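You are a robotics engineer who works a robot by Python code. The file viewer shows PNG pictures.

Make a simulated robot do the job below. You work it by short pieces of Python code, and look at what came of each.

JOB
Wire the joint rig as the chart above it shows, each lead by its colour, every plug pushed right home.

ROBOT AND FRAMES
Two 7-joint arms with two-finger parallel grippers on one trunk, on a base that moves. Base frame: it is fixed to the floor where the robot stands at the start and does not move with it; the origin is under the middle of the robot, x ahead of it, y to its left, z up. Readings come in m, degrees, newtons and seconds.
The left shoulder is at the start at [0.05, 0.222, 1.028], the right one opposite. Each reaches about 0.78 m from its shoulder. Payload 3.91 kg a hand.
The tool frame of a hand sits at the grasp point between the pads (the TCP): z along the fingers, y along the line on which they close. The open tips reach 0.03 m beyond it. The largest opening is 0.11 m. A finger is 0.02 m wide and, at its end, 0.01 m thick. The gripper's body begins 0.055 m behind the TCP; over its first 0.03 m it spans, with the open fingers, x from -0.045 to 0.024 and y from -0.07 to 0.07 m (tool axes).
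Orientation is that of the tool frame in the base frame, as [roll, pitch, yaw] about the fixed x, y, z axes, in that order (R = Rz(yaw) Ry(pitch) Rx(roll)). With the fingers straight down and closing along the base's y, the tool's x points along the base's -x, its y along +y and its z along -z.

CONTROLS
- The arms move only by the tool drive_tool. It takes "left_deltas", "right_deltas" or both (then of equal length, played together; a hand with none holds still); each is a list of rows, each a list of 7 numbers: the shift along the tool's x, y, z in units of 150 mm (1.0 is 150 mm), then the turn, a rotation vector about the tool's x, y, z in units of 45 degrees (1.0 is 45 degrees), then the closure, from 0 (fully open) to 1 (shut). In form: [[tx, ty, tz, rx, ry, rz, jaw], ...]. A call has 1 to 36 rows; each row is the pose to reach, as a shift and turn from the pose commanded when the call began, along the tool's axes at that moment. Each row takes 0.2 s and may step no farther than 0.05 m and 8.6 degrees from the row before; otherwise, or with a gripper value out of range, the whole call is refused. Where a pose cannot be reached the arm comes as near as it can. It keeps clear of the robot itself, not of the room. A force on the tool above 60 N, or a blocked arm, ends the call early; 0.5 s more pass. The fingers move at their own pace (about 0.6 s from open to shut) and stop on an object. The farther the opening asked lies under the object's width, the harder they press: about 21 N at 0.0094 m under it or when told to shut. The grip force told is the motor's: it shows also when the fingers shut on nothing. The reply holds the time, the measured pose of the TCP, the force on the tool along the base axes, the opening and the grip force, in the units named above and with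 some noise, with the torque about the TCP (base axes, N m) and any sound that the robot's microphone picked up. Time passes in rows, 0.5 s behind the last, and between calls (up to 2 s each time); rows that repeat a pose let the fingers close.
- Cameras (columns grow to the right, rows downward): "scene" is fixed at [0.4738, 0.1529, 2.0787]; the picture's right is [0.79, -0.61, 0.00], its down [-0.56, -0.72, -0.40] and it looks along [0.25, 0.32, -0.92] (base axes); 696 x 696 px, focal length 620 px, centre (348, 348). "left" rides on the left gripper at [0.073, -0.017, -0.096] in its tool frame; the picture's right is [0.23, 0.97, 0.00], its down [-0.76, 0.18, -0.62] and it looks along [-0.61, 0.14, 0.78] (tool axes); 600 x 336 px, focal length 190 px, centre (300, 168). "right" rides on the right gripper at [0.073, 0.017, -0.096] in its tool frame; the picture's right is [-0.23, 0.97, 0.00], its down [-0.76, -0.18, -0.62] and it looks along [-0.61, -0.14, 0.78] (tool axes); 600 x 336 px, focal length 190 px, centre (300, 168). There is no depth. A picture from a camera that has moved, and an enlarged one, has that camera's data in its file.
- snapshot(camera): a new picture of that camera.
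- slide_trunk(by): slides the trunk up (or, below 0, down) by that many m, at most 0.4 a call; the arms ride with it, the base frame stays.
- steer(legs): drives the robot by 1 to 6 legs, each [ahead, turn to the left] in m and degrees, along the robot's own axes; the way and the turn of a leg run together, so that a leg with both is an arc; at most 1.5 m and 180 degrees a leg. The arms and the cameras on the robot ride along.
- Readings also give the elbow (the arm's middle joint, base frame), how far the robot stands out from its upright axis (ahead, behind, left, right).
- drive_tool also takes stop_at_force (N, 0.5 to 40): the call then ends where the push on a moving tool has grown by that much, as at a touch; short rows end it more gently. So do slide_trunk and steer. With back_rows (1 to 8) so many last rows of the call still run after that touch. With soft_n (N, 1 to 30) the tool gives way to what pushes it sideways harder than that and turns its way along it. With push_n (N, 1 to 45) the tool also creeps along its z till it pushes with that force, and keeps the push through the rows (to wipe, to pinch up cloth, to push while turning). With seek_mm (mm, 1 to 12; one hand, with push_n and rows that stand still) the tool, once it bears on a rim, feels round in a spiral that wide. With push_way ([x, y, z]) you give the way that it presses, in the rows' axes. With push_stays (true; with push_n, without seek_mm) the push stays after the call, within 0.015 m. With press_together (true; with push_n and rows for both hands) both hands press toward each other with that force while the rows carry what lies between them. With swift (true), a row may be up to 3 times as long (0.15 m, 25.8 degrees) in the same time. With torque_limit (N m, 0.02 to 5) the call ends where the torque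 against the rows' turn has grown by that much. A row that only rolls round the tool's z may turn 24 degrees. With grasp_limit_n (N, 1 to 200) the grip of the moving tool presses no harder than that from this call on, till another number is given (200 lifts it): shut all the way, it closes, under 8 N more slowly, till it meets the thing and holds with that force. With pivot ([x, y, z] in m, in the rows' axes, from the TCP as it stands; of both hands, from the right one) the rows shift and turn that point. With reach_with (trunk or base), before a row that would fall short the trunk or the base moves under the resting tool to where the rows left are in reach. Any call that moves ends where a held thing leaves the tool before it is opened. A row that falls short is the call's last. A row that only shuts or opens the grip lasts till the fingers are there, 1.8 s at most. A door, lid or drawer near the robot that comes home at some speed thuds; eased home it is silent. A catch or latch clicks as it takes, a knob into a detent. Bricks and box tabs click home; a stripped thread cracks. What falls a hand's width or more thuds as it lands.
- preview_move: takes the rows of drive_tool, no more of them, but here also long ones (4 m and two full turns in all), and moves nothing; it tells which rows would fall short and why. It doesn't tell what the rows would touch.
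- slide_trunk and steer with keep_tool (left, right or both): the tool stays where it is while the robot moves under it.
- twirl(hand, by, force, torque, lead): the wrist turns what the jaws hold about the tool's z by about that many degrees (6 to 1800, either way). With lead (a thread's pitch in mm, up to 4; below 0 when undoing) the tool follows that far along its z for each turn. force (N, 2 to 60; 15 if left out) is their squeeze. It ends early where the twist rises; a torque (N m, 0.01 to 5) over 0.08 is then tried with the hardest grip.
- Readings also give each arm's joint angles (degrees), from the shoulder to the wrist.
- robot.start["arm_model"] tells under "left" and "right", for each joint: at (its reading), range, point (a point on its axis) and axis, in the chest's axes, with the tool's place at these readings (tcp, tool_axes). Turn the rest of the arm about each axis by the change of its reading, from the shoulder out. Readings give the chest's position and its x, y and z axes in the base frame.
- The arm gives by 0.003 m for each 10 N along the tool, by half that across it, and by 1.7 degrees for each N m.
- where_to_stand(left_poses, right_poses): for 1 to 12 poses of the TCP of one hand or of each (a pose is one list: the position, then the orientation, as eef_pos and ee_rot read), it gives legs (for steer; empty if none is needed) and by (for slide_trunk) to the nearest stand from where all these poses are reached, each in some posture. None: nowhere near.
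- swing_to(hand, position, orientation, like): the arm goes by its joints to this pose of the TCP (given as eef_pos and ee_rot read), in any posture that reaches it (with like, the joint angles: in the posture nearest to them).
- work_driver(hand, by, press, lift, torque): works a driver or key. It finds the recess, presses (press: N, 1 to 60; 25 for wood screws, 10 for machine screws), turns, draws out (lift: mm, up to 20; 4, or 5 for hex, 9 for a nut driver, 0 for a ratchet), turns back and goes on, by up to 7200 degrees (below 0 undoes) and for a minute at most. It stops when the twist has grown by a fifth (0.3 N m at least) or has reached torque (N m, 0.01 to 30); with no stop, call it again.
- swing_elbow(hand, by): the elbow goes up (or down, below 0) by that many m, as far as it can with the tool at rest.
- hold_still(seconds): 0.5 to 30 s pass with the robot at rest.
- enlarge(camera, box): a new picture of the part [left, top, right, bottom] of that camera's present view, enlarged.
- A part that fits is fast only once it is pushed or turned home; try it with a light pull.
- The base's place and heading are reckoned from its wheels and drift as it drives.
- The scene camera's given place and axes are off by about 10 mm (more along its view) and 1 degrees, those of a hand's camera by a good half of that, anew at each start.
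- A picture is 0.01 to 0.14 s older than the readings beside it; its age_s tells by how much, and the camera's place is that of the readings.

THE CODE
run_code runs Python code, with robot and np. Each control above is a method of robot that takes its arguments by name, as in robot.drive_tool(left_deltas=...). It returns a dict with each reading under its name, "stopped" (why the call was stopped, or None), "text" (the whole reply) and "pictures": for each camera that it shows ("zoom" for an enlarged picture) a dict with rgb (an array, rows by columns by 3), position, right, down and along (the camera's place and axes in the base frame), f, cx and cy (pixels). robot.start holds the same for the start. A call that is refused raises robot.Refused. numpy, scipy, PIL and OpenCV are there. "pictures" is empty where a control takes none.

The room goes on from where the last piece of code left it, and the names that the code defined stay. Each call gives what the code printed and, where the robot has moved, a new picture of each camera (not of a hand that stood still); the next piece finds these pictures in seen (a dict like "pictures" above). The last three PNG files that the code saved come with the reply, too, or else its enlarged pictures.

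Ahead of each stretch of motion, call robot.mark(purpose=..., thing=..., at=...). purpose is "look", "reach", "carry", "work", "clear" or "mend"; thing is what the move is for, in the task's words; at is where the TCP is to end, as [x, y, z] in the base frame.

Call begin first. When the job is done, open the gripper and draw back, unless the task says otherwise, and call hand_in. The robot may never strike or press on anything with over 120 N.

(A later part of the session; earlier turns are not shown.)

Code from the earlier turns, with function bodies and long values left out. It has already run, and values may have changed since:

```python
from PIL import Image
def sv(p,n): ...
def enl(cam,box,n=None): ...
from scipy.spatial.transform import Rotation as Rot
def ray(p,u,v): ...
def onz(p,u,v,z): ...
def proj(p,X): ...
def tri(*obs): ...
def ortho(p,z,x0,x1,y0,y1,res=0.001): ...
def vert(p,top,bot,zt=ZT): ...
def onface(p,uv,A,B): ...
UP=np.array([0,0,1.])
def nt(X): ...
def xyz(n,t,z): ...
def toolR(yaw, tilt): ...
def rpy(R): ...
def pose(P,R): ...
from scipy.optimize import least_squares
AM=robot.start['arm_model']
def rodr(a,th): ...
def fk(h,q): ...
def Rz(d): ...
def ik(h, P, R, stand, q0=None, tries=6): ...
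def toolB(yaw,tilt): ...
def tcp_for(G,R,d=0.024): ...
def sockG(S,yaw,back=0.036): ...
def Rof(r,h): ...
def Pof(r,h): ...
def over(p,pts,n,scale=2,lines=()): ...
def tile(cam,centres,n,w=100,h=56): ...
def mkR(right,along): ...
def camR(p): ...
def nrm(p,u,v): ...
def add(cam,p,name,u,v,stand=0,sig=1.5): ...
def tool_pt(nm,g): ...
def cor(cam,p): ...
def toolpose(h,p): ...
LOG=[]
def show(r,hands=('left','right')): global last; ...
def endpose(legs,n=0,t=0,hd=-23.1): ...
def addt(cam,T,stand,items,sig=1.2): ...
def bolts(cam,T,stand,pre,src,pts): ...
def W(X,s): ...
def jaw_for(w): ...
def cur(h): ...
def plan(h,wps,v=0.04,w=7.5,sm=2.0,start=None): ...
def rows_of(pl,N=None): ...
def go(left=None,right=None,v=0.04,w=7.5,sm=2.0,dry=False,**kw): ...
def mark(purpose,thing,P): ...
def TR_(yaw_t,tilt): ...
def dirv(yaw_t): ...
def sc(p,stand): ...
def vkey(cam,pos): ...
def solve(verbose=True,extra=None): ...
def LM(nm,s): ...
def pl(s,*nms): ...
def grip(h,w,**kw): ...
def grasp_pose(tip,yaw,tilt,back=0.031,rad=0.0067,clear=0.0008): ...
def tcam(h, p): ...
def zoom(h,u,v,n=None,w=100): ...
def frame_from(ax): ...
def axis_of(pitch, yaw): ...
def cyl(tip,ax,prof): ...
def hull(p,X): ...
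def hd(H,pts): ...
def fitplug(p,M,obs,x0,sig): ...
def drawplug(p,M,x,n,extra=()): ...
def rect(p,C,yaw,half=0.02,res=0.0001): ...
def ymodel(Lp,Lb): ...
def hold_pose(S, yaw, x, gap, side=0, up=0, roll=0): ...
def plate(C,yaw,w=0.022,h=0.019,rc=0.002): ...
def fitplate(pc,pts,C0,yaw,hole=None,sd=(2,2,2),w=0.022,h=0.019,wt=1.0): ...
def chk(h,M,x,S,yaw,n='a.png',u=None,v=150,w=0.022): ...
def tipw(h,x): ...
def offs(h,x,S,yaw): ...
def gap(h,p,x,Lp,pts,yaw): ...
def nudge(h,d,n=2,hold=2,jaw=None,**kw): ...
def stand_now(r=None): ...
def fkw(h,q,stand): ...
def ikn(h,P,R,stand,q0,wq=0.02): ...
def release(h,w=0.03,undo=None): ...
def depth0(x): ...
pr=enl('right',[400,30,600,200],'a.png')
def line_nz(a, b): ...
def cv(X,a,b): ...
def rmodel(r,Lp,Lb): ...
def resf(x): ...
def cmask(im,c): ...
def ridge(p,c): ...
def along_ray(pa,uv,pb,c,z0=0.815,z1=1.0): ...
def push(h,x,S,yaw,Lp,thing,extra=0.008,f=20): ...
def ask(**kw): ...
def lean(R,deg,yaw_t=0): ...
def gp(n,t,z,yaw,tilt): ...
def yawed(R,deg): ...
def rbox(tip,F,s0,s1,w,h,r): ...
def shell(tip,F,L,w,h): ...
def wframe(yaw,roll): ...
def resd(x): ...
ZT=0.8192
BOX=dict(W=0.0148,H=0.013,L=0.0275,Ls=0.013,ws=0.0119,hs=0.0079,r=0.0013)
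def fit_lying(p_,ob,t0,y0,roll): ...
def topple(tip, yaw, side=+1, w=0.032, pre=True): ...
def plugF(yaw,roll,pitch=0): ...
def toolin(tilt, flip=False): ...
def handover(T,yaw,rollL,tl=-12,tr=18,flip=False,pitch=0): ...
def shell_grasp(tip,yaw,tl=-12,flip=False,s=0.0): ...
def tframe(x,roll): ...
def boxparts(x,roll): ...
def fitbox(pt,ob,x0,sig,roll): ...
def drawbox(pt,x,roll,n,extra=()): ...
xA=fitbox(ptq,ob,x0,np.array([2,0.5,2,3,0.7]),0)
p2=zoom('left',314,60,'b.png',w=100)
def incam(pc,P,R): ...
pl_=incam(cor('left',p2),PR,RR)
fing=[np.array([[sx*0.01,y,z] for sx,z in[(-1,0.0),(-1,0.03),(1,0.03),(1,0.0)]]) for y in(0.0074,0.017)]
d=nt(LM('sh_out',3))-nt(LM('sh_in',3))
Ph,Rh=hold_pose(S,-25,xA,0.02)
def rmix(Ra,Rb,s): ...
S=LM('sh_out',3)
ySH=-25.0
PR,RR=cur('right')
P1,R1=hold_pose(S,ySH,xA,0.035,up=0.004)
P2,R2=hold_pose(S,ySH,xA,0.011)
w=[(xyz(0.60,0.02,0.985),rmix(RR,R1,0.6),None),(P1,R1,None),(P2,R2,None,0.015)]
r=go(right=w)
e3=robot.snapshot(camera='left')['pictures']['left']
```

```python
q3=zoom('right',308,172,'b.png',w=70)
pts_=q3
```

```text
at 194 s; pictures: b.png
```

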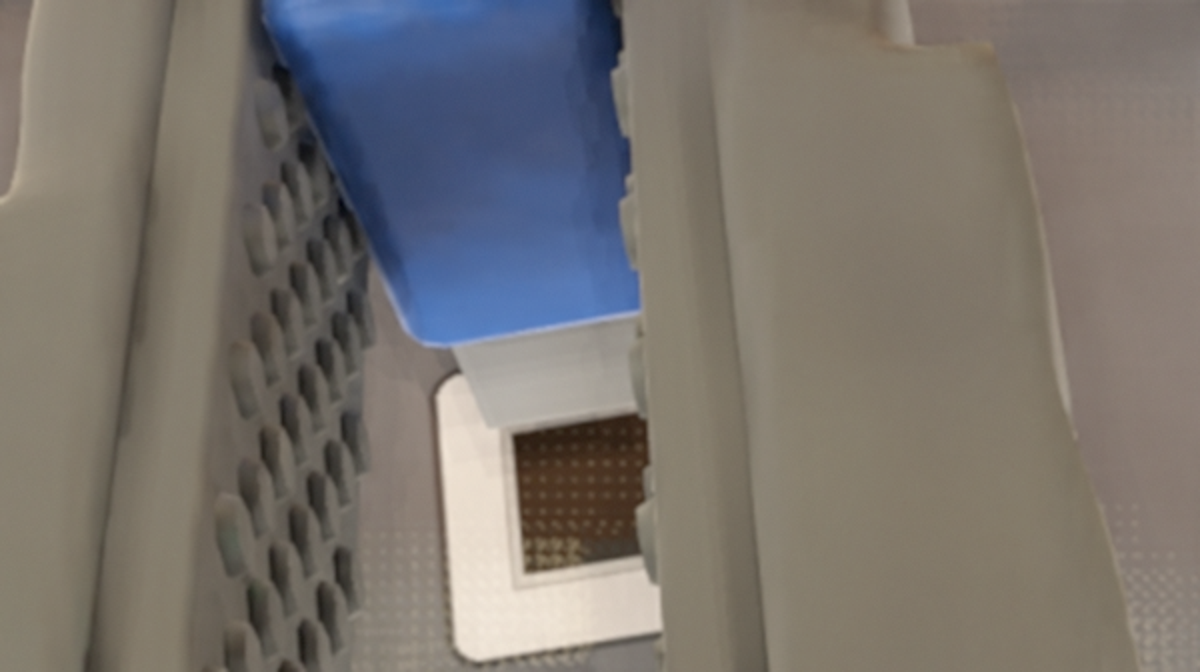

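```python
def fitsock(pc,pts,hp,C0,yaw,sd=(2,2,2),w=0.0212,h=0.0182,hw=0.0128,hh=0.0088,free=False):
    B=np.stack([dirv(yaw),dirv(yaw+90),UP],1)
    def res(x):
        C=C0+B@x[:3]/1000;out=[x[:3]/np.array(sd),x[3:]/(1.0 if free else 0.05),hd(hull(pc,plate(C,yaw,w,h)),np.array(pts)/2)]
        if hp is not None: out.append(hd(hull(pc,plate(C,yaw,hw+x[3]/1000,hh+x[4]/1000,0.0001)),np.array(hp)/2))
        return np.concatenate(out)
    o=least_squares(res,np.zeros(5),jac=lambda x:np.stack([(res(x+e*0.05)-res(x-e*0.05))/0.1 for e in np.eye(5)],1))
    print('shift',o.x,'sd',np.round(np.sqrt(np.diag(np.linalg.inv(o.jac.T@o.jac))),2),'res',np.round(o.fun[5:],1));return C0+B@o.x[:3]/1000
pc=cor('right',q3)
pts=[(437,400),(445,520),(453,630),(458,650),(475,660),(560,647),(655,632),(445,382),(460,375)]
hp=[(514,445),(523,565),(535,573),(635,556),(530,431),(630,414)]
S1=fitsock(pc,pts,hp,S,ySH,free=True)
ptq=tcam('right',q3)
ob={'body':np.array([(263,15),(330,160),(400,315),(430,346),(520,333),(635,311)])/2,'shell':np.array([(454,350),(489,426),(560,419),(630,408)])/2}
xA2=fitbox(ptq,ob,xA,np.array([.5,0.3,.5,.5,0.3]),0)
offs('right',xA2,S1,ySH)
P,R=toolpose('right',q3)
drawbox(ptq,xA2,0,'a.png',extra=[(plate(S1,ySH,0.0212,0.0182)-P)@R,(plate(S1,ySH,0.0128,0.0088,0.0001)-P)@R])
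```

```text
shift [-1.4854 -0.2029  0.9234 -0.0461  0.0487] sd [0.94 0.21 0.53 0.21 0.14] res [ 0.1  0.6  0.5 -1.  -1.   0.4  0.1 -0.7  0.5  0.5 -0.5  0.3  0.3 -0.5 -0.2]
fit [-27.6676  -0.0221  31.4829  17.8271   0.3782] sd [0.32 0.1  0.37 0.32 0.16] res [-0.9  0.7  0.3  0.6 -0.4  0.2 -0.4  0.3 -0.  -0.7]
tip-socket (along,side,up) mm [-9.4777  0.2413 -2.3027] axis yaw,pitch 0.21072282981575996 0.30329517258344707
at 196 s; pictures: a.png
```

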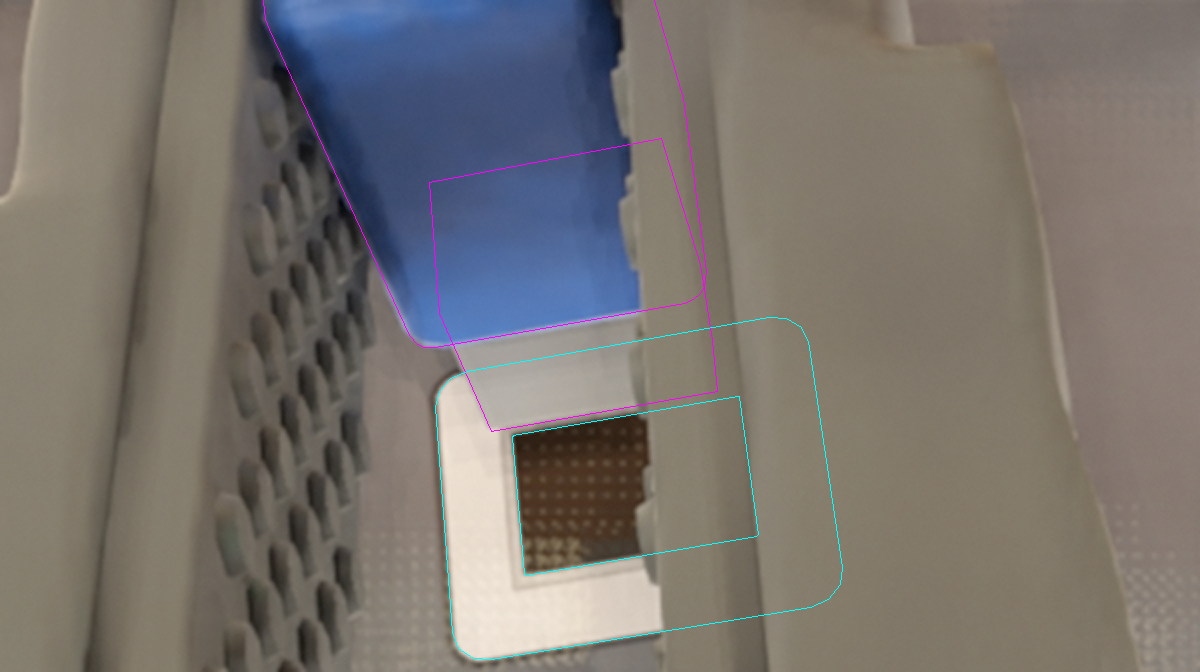

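```python
S1b=S1+dirv(ySH)*0.0005-UP*0.0003
r=push('right',xA2,S1b,ySH,0.013,'blue lead plug into shoulder OUT',extra=0.0075,f=18)
print([l for l in r['text'].split('\n') if 'sound' in l.lower() or 'snap' in l.lower() or 'click' in l.lower()])
q4=zoom('right',308,165,'a.png',w=70)
```

```text
tip-socket (along,side,up) mm [-9.9777  0.2413 -2.0027] axis yaw,pitch 0.21072282981575996 0.30329517258344707
t 200.2 stopped: None base [0.2467, 0.1539, 13.1] chest z 1.1266
  right ntz [ 0.662  -0.1128  0.8913] rot [-180.0, 17.4, 178.2] F [-9.9, 0.2, -0.4] T [0.0, 0.22, 0.0] open 0.014 20.7 q [115.6, 20.4, -128.3, 119.6, 79.9, -59.8, 113.7]
  extra {"right joints allow a turn about the tool's z of": [60.0, -280.0], 'heard': 'snap', 'stops so far': 1}
   err right [-5.4419  3.025  -1.6456] [-0.1199  0.7544  0.1998]
F [-9.0278  4.0681 -0.4   ]
tip-socket (along,side,up) mm [14.0239  0.5169 -2.1932] axis yaw,pitch 0.4107732795957138 -0.4374366551401501
['heard: snap']
at 201 s; pictures: scene, right, a.png
```

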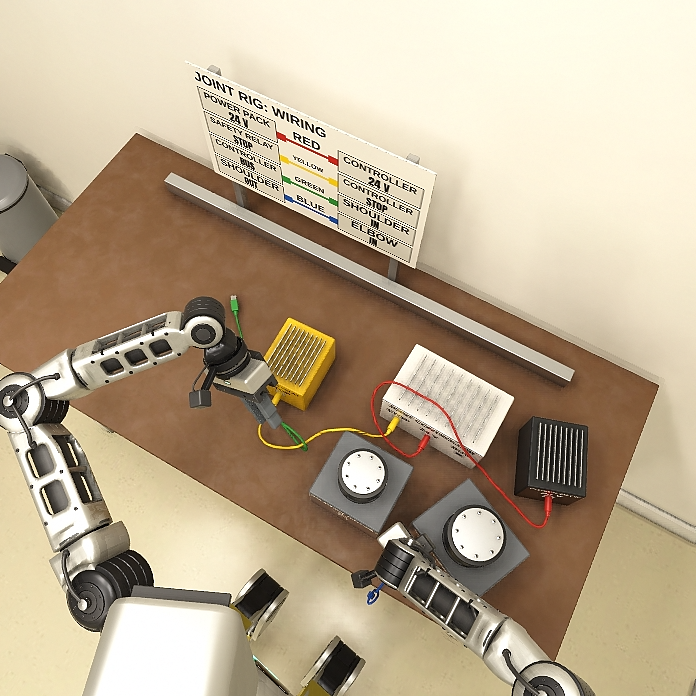

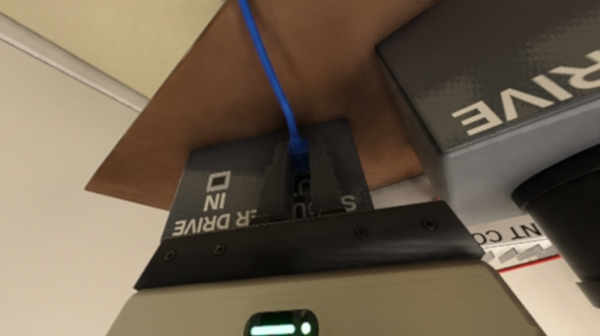

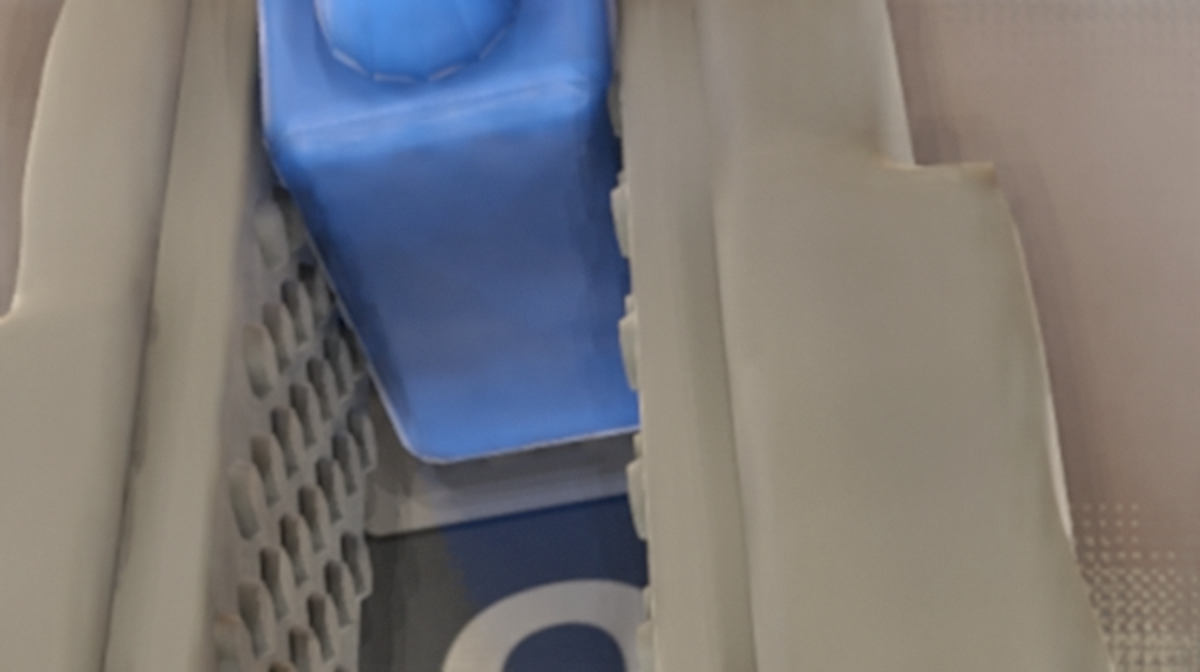

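```python
P,R=cur('right');mark('work','blue lead plug in shoulder OUT (light pull)',P)
r=nudge('right',-dirv(ySH)*0.0088,n=3,hold=2);print(nt(r['right_mean force']) if 'right_mean force' in r else None)
offs('right',xA2,S1b,ySH)
e1=enl('scene',[330,550,430,650],'b.png')
q5=zoom('right',308,165,'a.png',w=70)
```

```text
t 201.6 stopped: None base [0.2468, 0.1539, 13.1] chest z 1.1256
  right ntz [ 0.6623 -0.1127  0.8913] rot [179.9, 18.4, 177.8] F [5.4, -0.4, 0.2] T [0.01, -0.02, -0.01] open 0.014 21.1 q [115.6, 20.0, -128.4, 120.4, 78.3, -60.3, 115.8]
  extra {'left_mean force': [-0.1, -0.49, 0.31], 'right_mean force': [5.56, 0.61, -0.09], "right joints allow a turn about the tool's z of": [60.0, -290.0], 'stops so far': 1}
[ 5.3535 -1.6203 -0.09  ]
tip-socket (along,side,up) mm [12.9473  0.4707  0.7087] axis yaw,pitch 0.10829077732957657 0.5305524429433606
at 202 s; pictures: scene, b.png, a.png
```

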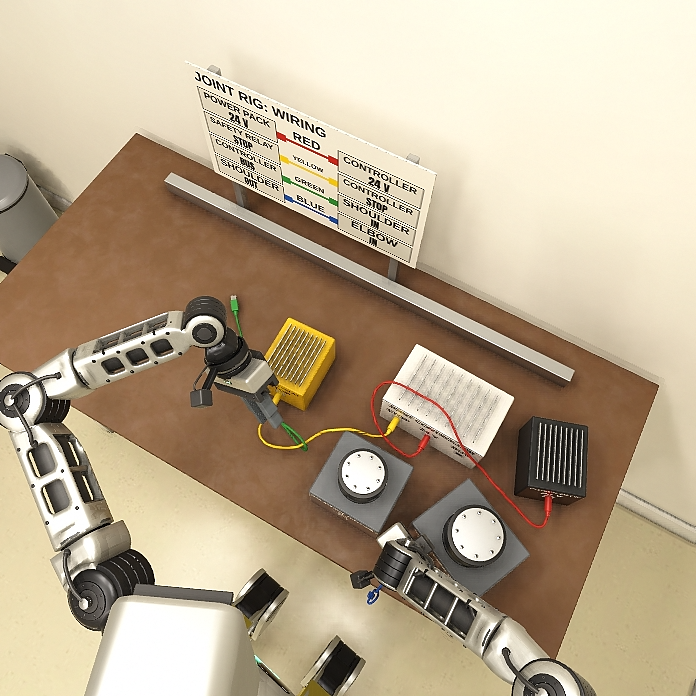

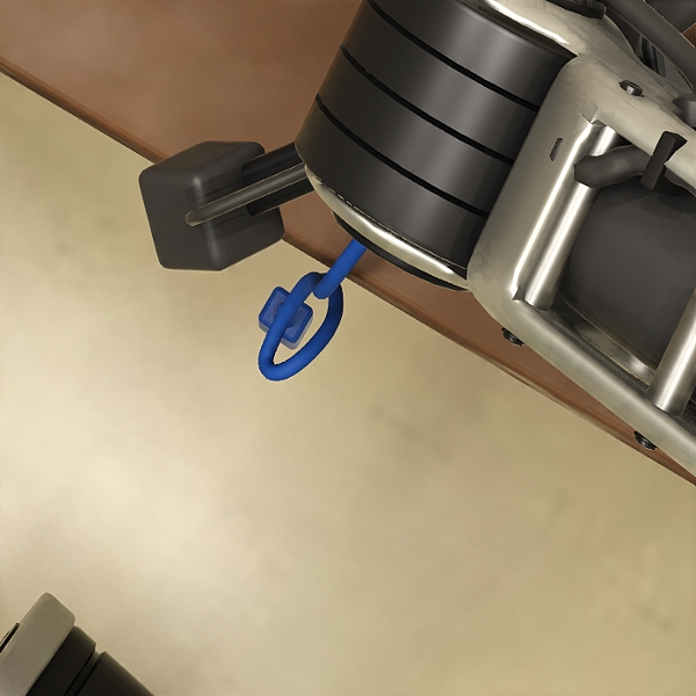

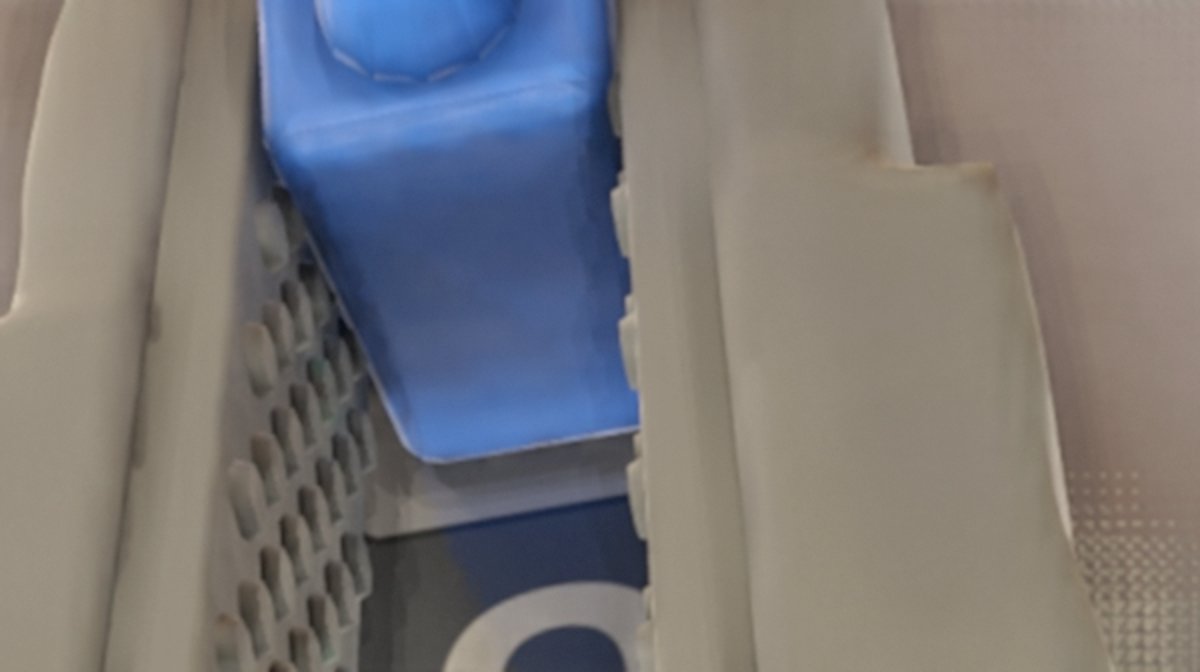

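```python
e2=enl('scene',[353,577,393,617],'a.png')
ims=robot.start['pictures']['scene']['rgb'].astype(np.uint8)
Image.fromarray(ims[230:560,80:410]).resize((990,990),Image.BICUBIC).save('b.png')
for i in range(-5,0):
    print(i,LOG[i].get('t'),list(LOG[i]['pictures'].keys()))
pr=[L for L in LOG if abs(L.get('t',0)-188.7)<0.2][0]['pictures']['right']
Image.fromarray(pr['rgb'][0:84,170:320].astype(np.uint8)).resize((1200,672),Image.BICUBIC).save('c.png')
```

```text
-5 183.4 []
-4 185.6 []
-3 188.7 []
-2 200.2 []
-1 201.6 []
Traceback (most recent call last):
  File "code112", line 6, in <module>
    pr=[L for L in LOG if abs(L.get('t',0)-188.7)<0.2][0]['pictures']['right']
       ~~~~~~~~~~~~~~~~~~~~~~~~~~~~~~~~~~~~~~~~~~~~~~~~~~~~~~~~~~~~~~^^^^^^^^^
KeyError: 'right'
at 202 s; pictures: a.png, b.png
```

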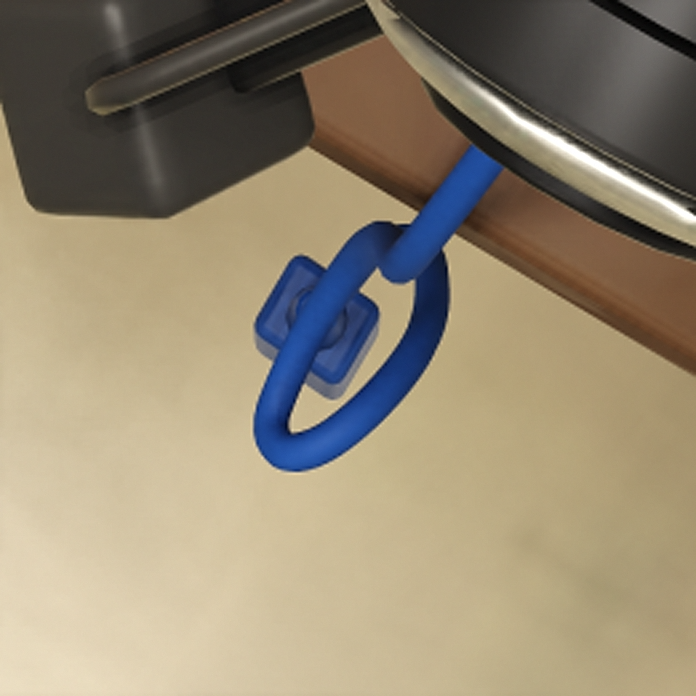

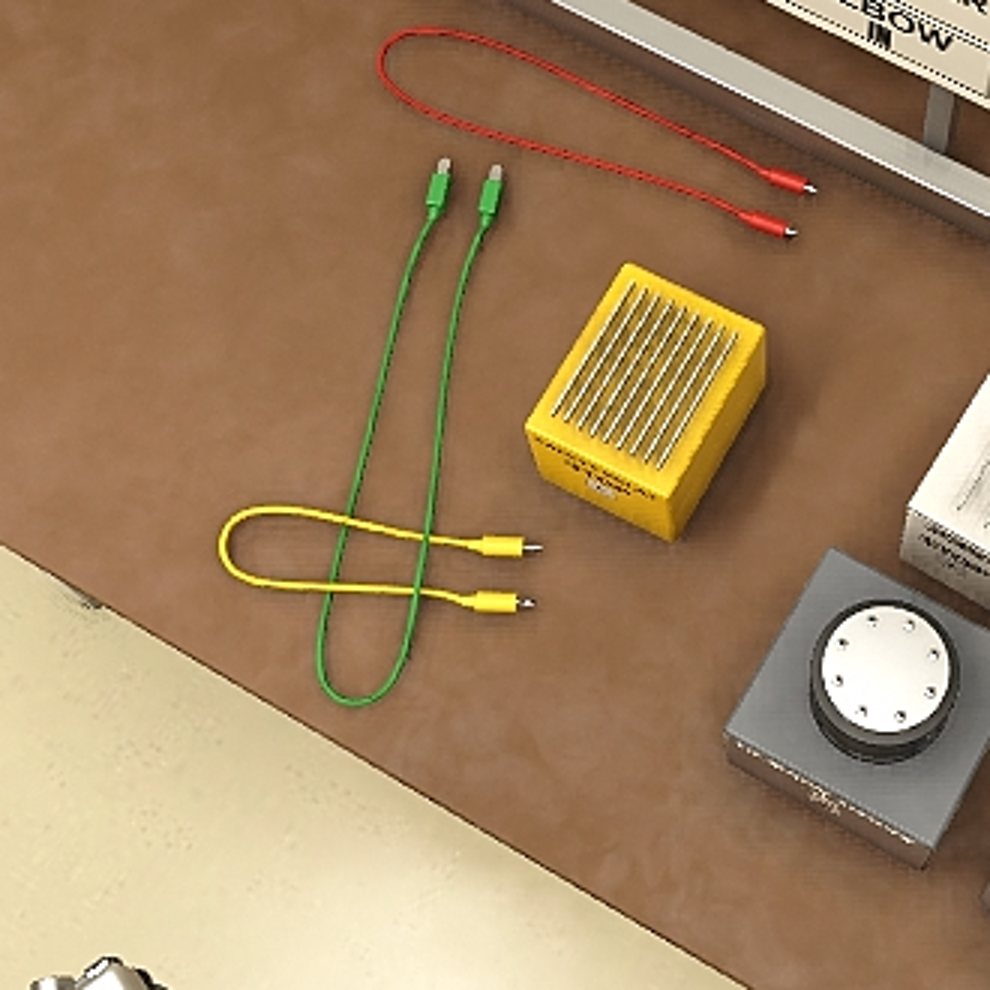

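```python
pc=sc(e2,3)
# rear face edges (outer silhouette lines) in the enlarged picture
cs=np.array([(298,251),(382,305),(334,387),(252,328)])
for z in (0.3,0.4,0.5,0.6):
    X=np.array([onz(pc,u,v,z) for u,v in cs]);N=np.array([nt(x) for x in X])
    e=[N[(i+1)%4]-N[i] for i in range(4)]
    print(z,N.mean(0),[round(np.linalg.norm(x)*1000,1) for x in e],[round(np.degrees(np.arctan2(x[1],x[0]))) for x in e])
print(nt(pc['position']))
for uv,z in [((490,155),0.84),((440,220),0.81),((400,270),0.74),((385,235),0.65),((275,450),0.55),((430,300),0.55)]:
    print(uv,nt(onz(pc,*uv,z)))
Image.fromarray(ims).save('b.png')
```

```text
0.3 [ 0.5896 -0.0971  0.3   ] [np.float64(16.2), np.float64(15.1), np.float64(16.3), np.float64(14.3)] [-92, 176, 85, -4]
0.4 [ 0.5846 -0.094   0.4   ] [np.float64(15.3), np.float64(14.2), np.float64(15.3), np.float64(13.5)] [-92, 176, 85, -4]
0.5 [ 0.5795 -0.0909  0.5   ] [np.float64(14.4), np.float64(13.4), np.float64(14.4), np.float64(12.6)] [-92, 176, 85, -4]
0.6 [ 0.5745 -0.0879  0.6   ] [np.float64(13.4), np.float64(12.5), np.float64(13.5), np.float64(11.8)] [-92, 176, 85, -4]
[ 0.5002 -0.0428  2.0721]
(490, 155) [ 0.5877 -0.0898  0.84  ]
(440, 220) [ 0.5805 -0.0891  0.81  ]
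(400, 270) [ 0.5774 -0.0901  0.74  ]
(385, 235) [ 0.5855 -0.0895  0.65  ]
(275, 450) [ 0.5587 -0.0926  0.55  ]
(430, 300) [ 0.587  -0.1025  0.55  ]
at 202 s; pictures: b.png
```

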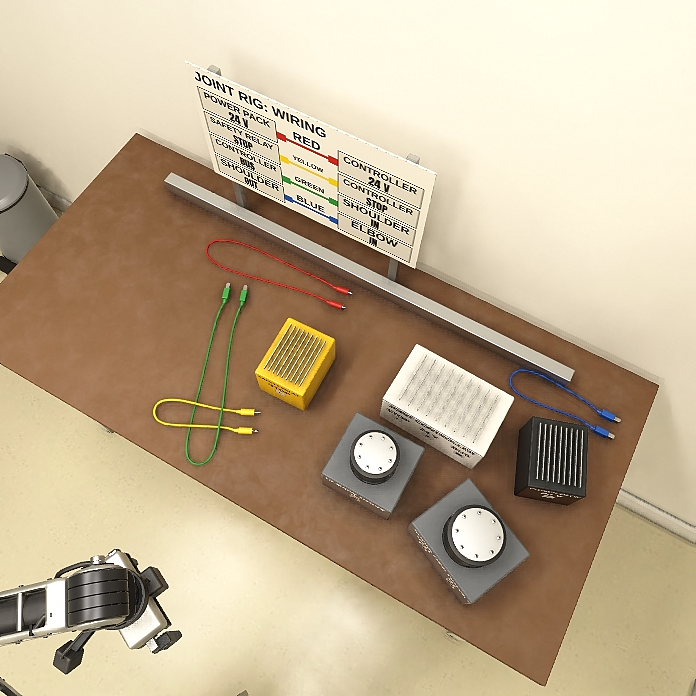

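```python
p00=sc(robot.start['pictures']['scene'],0)
tr=[(601,412),(585,403),(566,390),(548,377),(530,370),(517,371),(510,380),(514,390),(528,397),(548,404),(570,415),(593,428)]
X=np.array([onz(p00,u,v,ZT+0.003) for u,v in tr]);print('cable',np.linalg.norm(np.diff(X,axis=0),axis=1).sum())
def hangR(yaw,tilt=18):
    # plug axis down; fingers point along yaw, 'tilt' below level
    th=np.radians(tilt);z=dirv(yaw)*np.cos(th)-UP*np.sin(th);x=dirv(yaw)*np.sin(th)+UP*np.cos(th)
    return np.stack([x,np.cross(z,x),z],1)
def eul(R): return [float(x) for x in Rot.from_matrix(R).as_euler('xyz',degrees=True)]
G=xyz(0.58,-0.091,0.47)
for tilt in (18,30):
  Rg=hangR(-4,tilt);Pg=G-Rg[:,2]*0.023
  for h in ('right','left'):
    w_=robot.where_to_stand(**{h+'_poses':[[float(x) for x in Pg]+eul(Rg),[float(x) for x in Pg-Rg[:,2]*0.06]+eul(Rg)]})
    print(h,tilt,{k:v for k,v in w_.items() if k!='pictures'})
```

```text
cable 0.42872606213043835
right 18 {'stopped': None, 'text': 'legs: [[0.0, -63.4], [-0.1677, 0.0], [0.0, 63.4]]\nby: -0.2', 'legs': [[0.0, -63.4], [-0.1677, 0.0], [0.0, 63.4]], 'by': -0.2}
left 18 {'stopped': None, 'text': 'legs: [[0.0, 33.7], [-0.2704, 0.0], [0.0, -33.7]]\nby: -0.3', 'legs': [[0.0, 33.7], [-0.2704, 0.0], [0.0, -33.7]], 'by': -0.3}
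right 30 {'stopped': None, 'text': 'legs: [[-0.15, 0.0]]\nby: -0.2', 'legs': [[-0.15, 0.0]], 'by': -0.2}
left 30 {'stopped': None, 'text': 'legs: [[-0.15, 0.0]]\nby: -0.3', 'legs': [[-0.15, 0.0]], 'by': -0.3}
at 202 s; pictures: scene
```

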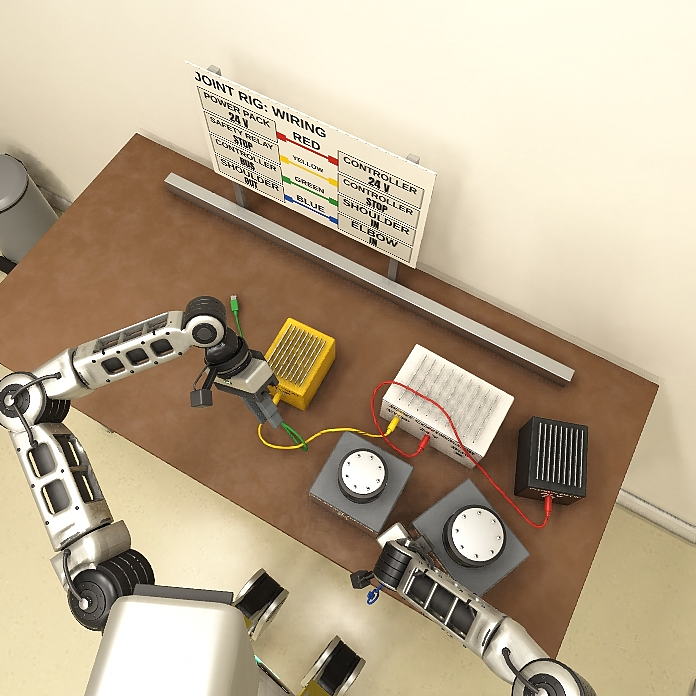

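```python
sn=stand_now();print(sn)
q_now=last['right_joint angles']
for yaw in (-4,10,22):
  for tilt in (18,30,40):
    Rg=hangR(yaw,tilt);Pg=G-Rg[:,2]*0.023
    w_=robot.where_to_stand(right_poses=[[float(x) for x in Pg]+eul(Rg),[float(x) for x in Pg-Rg[:,2]*0.05]+eul(Rg)])
    print(yaw,tilt,w_['legs'],w_['by'])
def stand_back(d,dz):
    h=np.radians(sn[2]);return (sn[0]-d*np.cos(h),sn[1]-d*np.sin(h),sn[2],sn[3]+dz)
def armpts(h,q,st_):
    p,r_,pts=fk(h,q);C=xyz(st_[0],st_[1],st_[3]);Rc=Rz(st_[2]+23.1);return np.array([nt(C+Rc@x) for x in pts])
for d,dz in((0.0,-0.2),(0.1,-0.2),(0.15,-0.2),(0.2,-0.2),(0.2,-0.3)):
  for yaw,tilt in((-4,25),(15,25)):
    Rg=hangR(yaw,tilt);Pg=G-Rg[:,2]*0.023;st_=stand_back(d,dz)
    for q0_ in([10,30,0,60,0,30,0],):
        q,e=ikn('right',Pg,Rg,st_,q0_);A=armpts('right',q,st_);print(d,dz,yaw,tilt,np.round(q),round(e,1),'sh',np.round(A[1],2),'el',np.round(A[3],2),'wr',np.round(A[5],2))
```

```text
(np.float64(0.287392627784293), np.float64(0.044731728060056465), -10.000000000000002, 1.1256)
-4 18 [[0.0, -63.4], [-0.1677, 0.0], [0.0, 63.4]] -0.2
-4 30 [[-0.15, 0.0]] -0.2
-4 40 [[-0.075, 0.0]] -0.2
10 18 [[0.0, -90.0], [-0.15, 0.0], [0.0, 90.0]] -0.2
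10 30 [[0.0, -90.0], [-0.15, 0.0], [0.0, 90.0]] -0.1
10 40 [[-0.075, 0.0]] -0.1
22 18 [[0.0, -45.0], [-0.1061, 0.0], [0.0, 45.0]] -0.2
22 30 [[0.0, -45.0], [-0.1061, 0.0], [0.0, 45.0]] -0.2
22 40 [[-0.075, 0.0]] -0.1
0.0 -0.2 -4 25 [-28.  17. -40. 104. -77. -37. -95.] 0.0 sh [ 0.3  -0.18  0.93] el [ 0.17 -0.23  0.66] wr [ 0.39 -0.08  0.56]
0.0 -0.2 15 25 [-21.  32. -45. 107. -68. -24. -96.] 0.0 sh [ 0.3  -0.18  0.93] el [ 0.19 -0.31  0.68] wr [ 0.39 -0.14  0.56]
0.1 -0.2 -4 25 [  -6.   19.  -47.   96.  -58.  -42. -100.] 0.0 sh [ 0.2  -0.17  0.93] el [ 0.17 -0.25  0.64] wr [ 0.39 -0.08  0.56]
0.1 -0.2 15 25 [  2.  34. -56.  98. -50. -27. -98.] 0.0 sh [ 0.2  -0.17  0.93] el [ 0.19 -0.32  0.67] wr [ 0.39 -0.14  0.56]
0.15 -0.2 -4 25 [   4.   19.  -51.   90.  -51.  -42. -100.] 0.0 sh [ 0.15 -0.16  0.93] el [ 0.17 -0.24  0.64] wr [ 0.39 -0.08  0.56]
0.15 -0.2 15 25 [ 13.  33. -61.  91. -45. -26. -96.] 0.0 sh [ 0.15 -0.16  0.93] el [ 0.19 -0.31  0.67] wr [ 0.39 -0.14  0.56]
0.2 -0.2 -4 25 [ 13.  18. -53.  82. -46. -40. -98.] 0.0 sh [ 0.1  -0.15  0.93] el [ 0.16 -0.24  0.65] wr [ 0.39 -0.08  0.56]
0.2 -0.2 15 25 [ 22.  30. -65.  82. -41. -23. -93.] 0.0 sh [ 0.1  -0.15  0.93] el [ 0.18 -0.3   0.68] wr [ 0.39 -0.14  0.56]
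0.2 -0.3 -4 25 [  21.   27.  -59.  103.  -27.  -56. -109.] 0.0 sh [ 0.1  -0.15  0.83] el [ 0.19 -0.28  0.57] wr [ 0.39 -0.08  0.56]
0.2 -0.3 15 25 [  33.   40.  -71.  103.  -18.  -36. -107.] 0.0 sh [ 0.1  -0.15  0.83] el [ 0.2  -0.35  0.63] wr [ 0.39 -0.14  0.56]
at 202 s; pictures: scene
```

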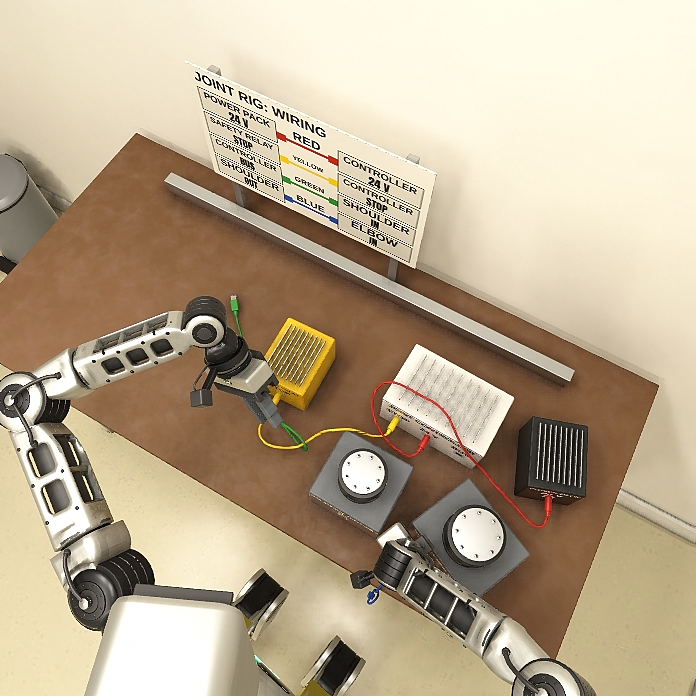

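```python
P,R=cur('right');Pe=P+UP*0.04-dirv(ySH)*0.012
mark('clear','blue lead plug in shoulder OUT',Pe)
release('right',0.034,dirv(ySH)*0.002)
r=go(right=[(Pe,R,None,0.025)],sm=1.2)
hd_=dirv(sn[2])
mark('mend','hanging blue lead plug',Pe-hd_*0.17-UP*0.18)
r=robot.steer(legs=[[-0.17,0]]);show(r)
assert r['stopped'] is None and nt(r['right_eef_pos'])[0]<0.50
r=robot.slide_trunk(by=-0.18);show(r);print(stand_now())
```

```text
t 203.5 stopped: None base [0.2467, 0.1539, 13.1] chest z 1.1263
  right ntz [ 0.651  -0.1047  0.9324] rot [179.9, 18.5, 177.7] F [-0.2, -0.2, 0.1] T [0.01, -0.01, 0.02] open 0.0341 0.1 q [120.7, 21.6, -123.7, 123.2, 85.2, -64.1, 113.7]
  extra {"right joints allow a turn about the tool's z of": [60.0, -280.0], 'stops so far': 1}
   err right [ 1.3024  1.2557 -0.1274] [-0.103  -0.0791  0.0503]
t 205.2 stopped: None base [0.0826, 0.1156, 13.2] chest z 1.1252
  left ntz [0.5439 0.2475 1.095 ] rot [-144.5, -9.8, -163.5] F [0.4, 0.7, 0.1] T [-0.02, 0.01, 0.01] open 0.024 0.0 q [118.7, 68.9, -102.2, 102.0, 136.4, -86.6, 42.4]
  right ntz [ 0.4838 -0.0752  0.9324] rot [180.0, 18.4, 177.7] F [0.7, 0.4, -0.7] T [-0.01, 0.0, 0.0] open 0.0341 0.1 q [120.7, 21.6, -123.7, 123.0, 85.4, -64.1, 113.4]
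  extra {'stops so far': 1}
t 208.0 stopped: None base [0.0859, 0.1192, 13.0] chest z 0.9459
  left ntz [0.5434 0.2476 0.9151] rot [-144.5, -9.9, -163.5] F [-0.9, 0.2, 0.2] T [-0.03, 0.01, 0.0] open 0.024 0.1 q [119.0, 68.8, -102.4, 101.9, 136.5, -86.7, 42.5]
  right ntz [ 0.4835 -0.0757  0.7522] rot [180.0, 18.4, 177.7] F [0.8, 0.0, -0.2] T [-0.02, 0.03, -0.01] open 0.0341 0.0 q [120.7, 21.7, -123.6, 123.0, 85.5, -64.1, 113.3]
  extra {'stops so far': 1}
(np.float64(0.1257792509190818), np.float64(0.0759409641645052), -10.100000000000001, 0.9459)
at 208 s; pictures: scene, right, left
```

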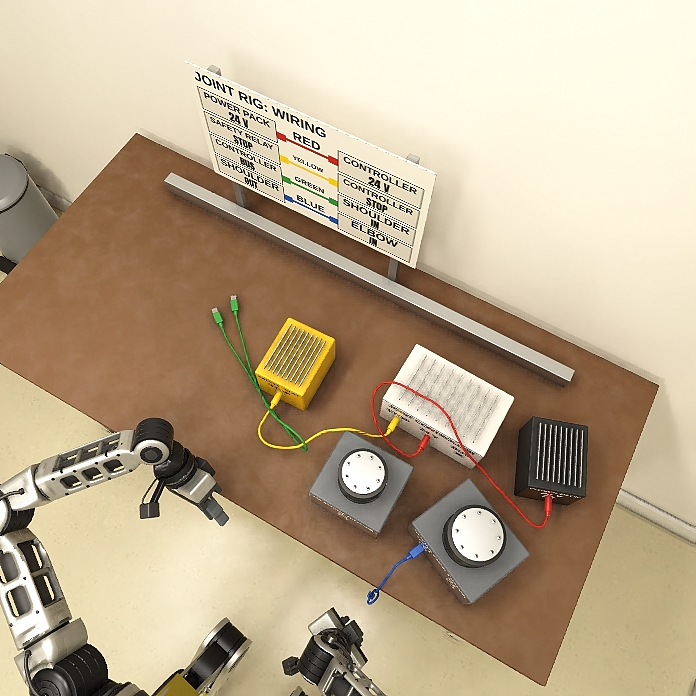

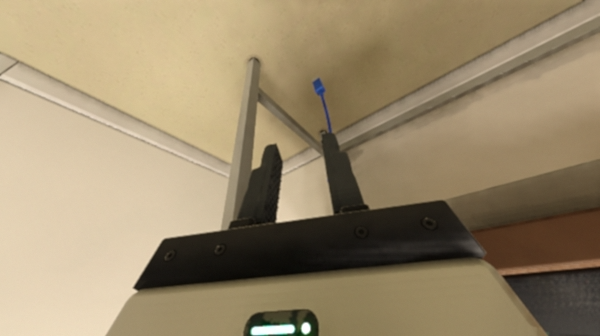

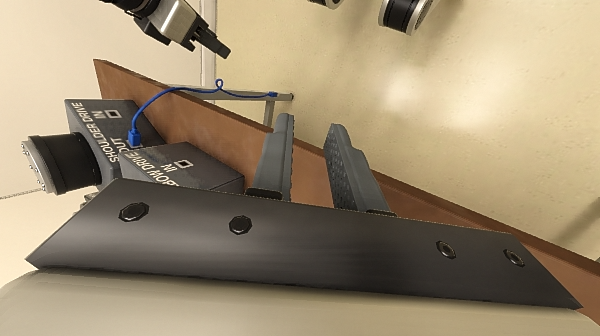

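```python
bR=zoom('right',319,90,'a.png',w=100)
bL=zoom('left',240,92,'b.png',w=120)
bS=enl('scene',[353,577,393,617],'c.png')
```

```text
at 208 s; pictures: a.png, b.png, c.png
```

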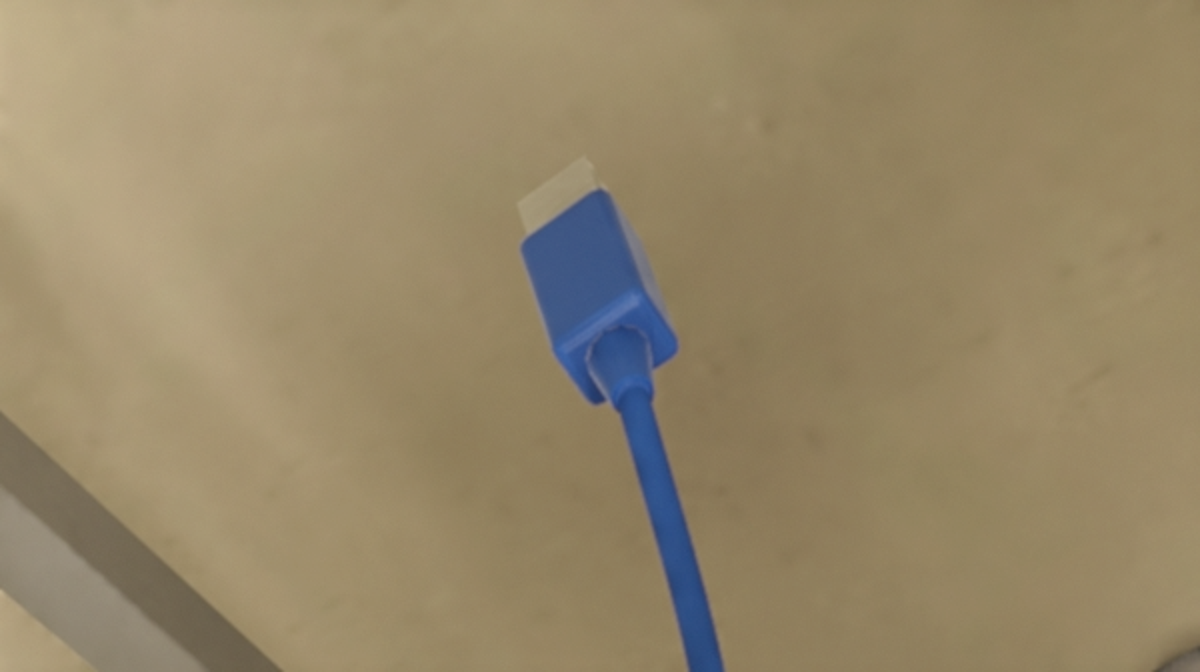

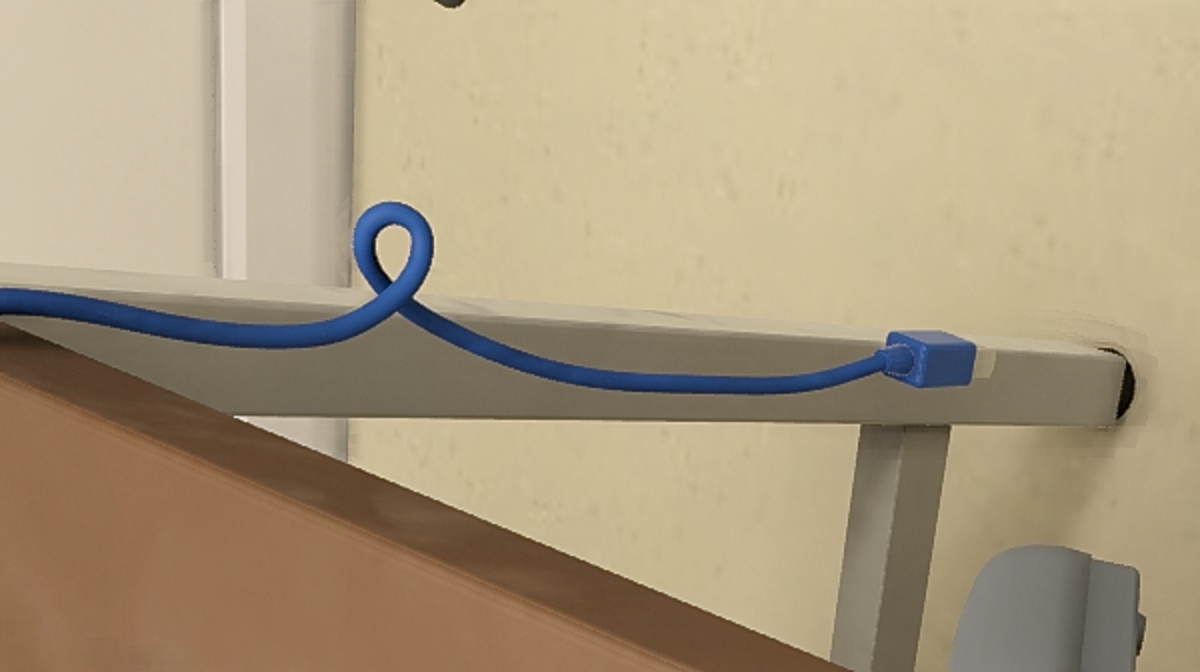

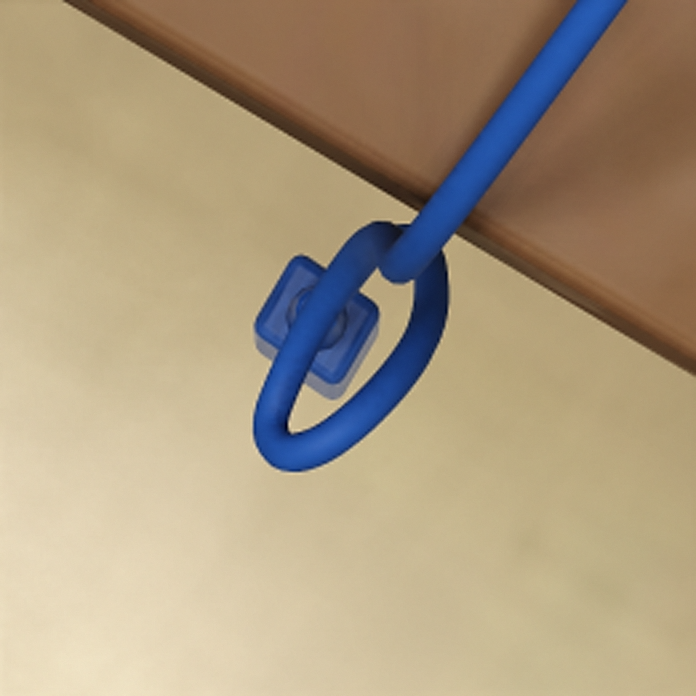

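```python
def parts_w(tip,M):
    F=(M[:,0],M[:,1],M[:,2]);return {'body':rbox(tip,F,BOX['Ls'],BOX['Ls']+BOX['L'],BOX['W'],BOX['H'],BOX['r']),'shell':shell(tip,F,BOX['Ls'],BOX['ws'],BOX['hs'])}
def fit6(views,tip0,M0,sp=20,sr=15,sv_=0.7):
    nv=len(views)
    def un(x): return tip0+x[:3]/1000,Rot.from_rotvec(np.radians(x[3:6])).as_matrix()@M0
    def res(x):
        t,M=un(x);out=[x[:3]/sp,x[3:6]/sr,x[6:]/sv_]
        for i,(p,ob) in enumerate(views):
            B=parts_w(t+x[6+3*i:9+3*i]/1000,M);out+=[hd(hull(p,B[k]),np.array(v)/2) for k,v in ob.items()]
        return np.concatenate(out)
    n=6+3*nv
    o=least_squares(res,np.zeros(n),jac=lambda x:np.stack([(res(x+e*0.05)-res(x-e*0.05))/0.1 for e in np.eye(n)],1))
    t,M=un(o.x);print('tip',nt(t),'a',nt(M[:,0]),'y',nt(M[:,1]),'sd',np.round(np.sqrt(np.diag(np.linalg.inv(o.jac.T@o.jac)))[:6],1),'vw',np.round(o.x[6:],1),'res',np.round(o.fun[n:],1));return t,M
def tri(vs):
    A=np.zeros((3,3));b=np.zeros(3)
    for p,(u,v) in vs:
        o,d=ray(p,u/2,v/2);d=d/np.linalg.norm(d);M=np.eye(3)-np.outer(d,d);A+=M;b+=M@o
    return np.linalg.solve(A,b)
cR,cL=cor('right',bR),cor('left',bL)
rear=tri([(cR,(617,347)),(cL,(903,360))]);print(nt(rear))
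M0=np.stack([-UP,dirv(-94),np.cross(-UP,dirv(-94))],1)
obR={'body':[(521,245),(540,305),(556,355),(592,403),(606,401),(672,356),(678,345),(655,280),(610,194),(600,189),(562,214),(527,238)],'shell':[(517,204),(550,180),(584,157),(594,165),(524,226)]}
obL={'body':[(888,335),(895,331),(940,331),(976,345),(974,365),(969,384),(922,388),(888,372)],'shell':[(996,350),(992,376)]}
tB,MB=fit6([(cR,obR),(cL,obL)],rear-UP*0.0405,M0,sv_=1.5)
print('curl',nt(onface(cL,(395/2,240/2),xyz(0.57,-0.09,0),xyz(0.6,-0.09,0))[0]))
```

```text
[ 0.5763 -0.0883  0.5418]
tip [ 0.5766 -0.0929  0.4984] a [-0.0276 -0.0721 -0.997 ] y [-0.0685 -0.9949  0.0739] sd [1.5 1.3 2.4 0.4 0.7 1.1] vw [ 0.8  1.1 -0.1 -0.8 -1.1  0.1] res [ 0.4  0.8 -0.2  0.5 -0.1  0.6  0.7  0.  -0.1  1.   0.8  0.6 -0.6 -0.7 -0.3 -0.7 -0.6 -0.   0.7  0.7  0.7  0.2  0.6 -0.   1.7 -0.2 -0.5]
curl [ 0.5578 -0.09    0.7143]
at 208 s; pictures: none, as the robot has not moved
```

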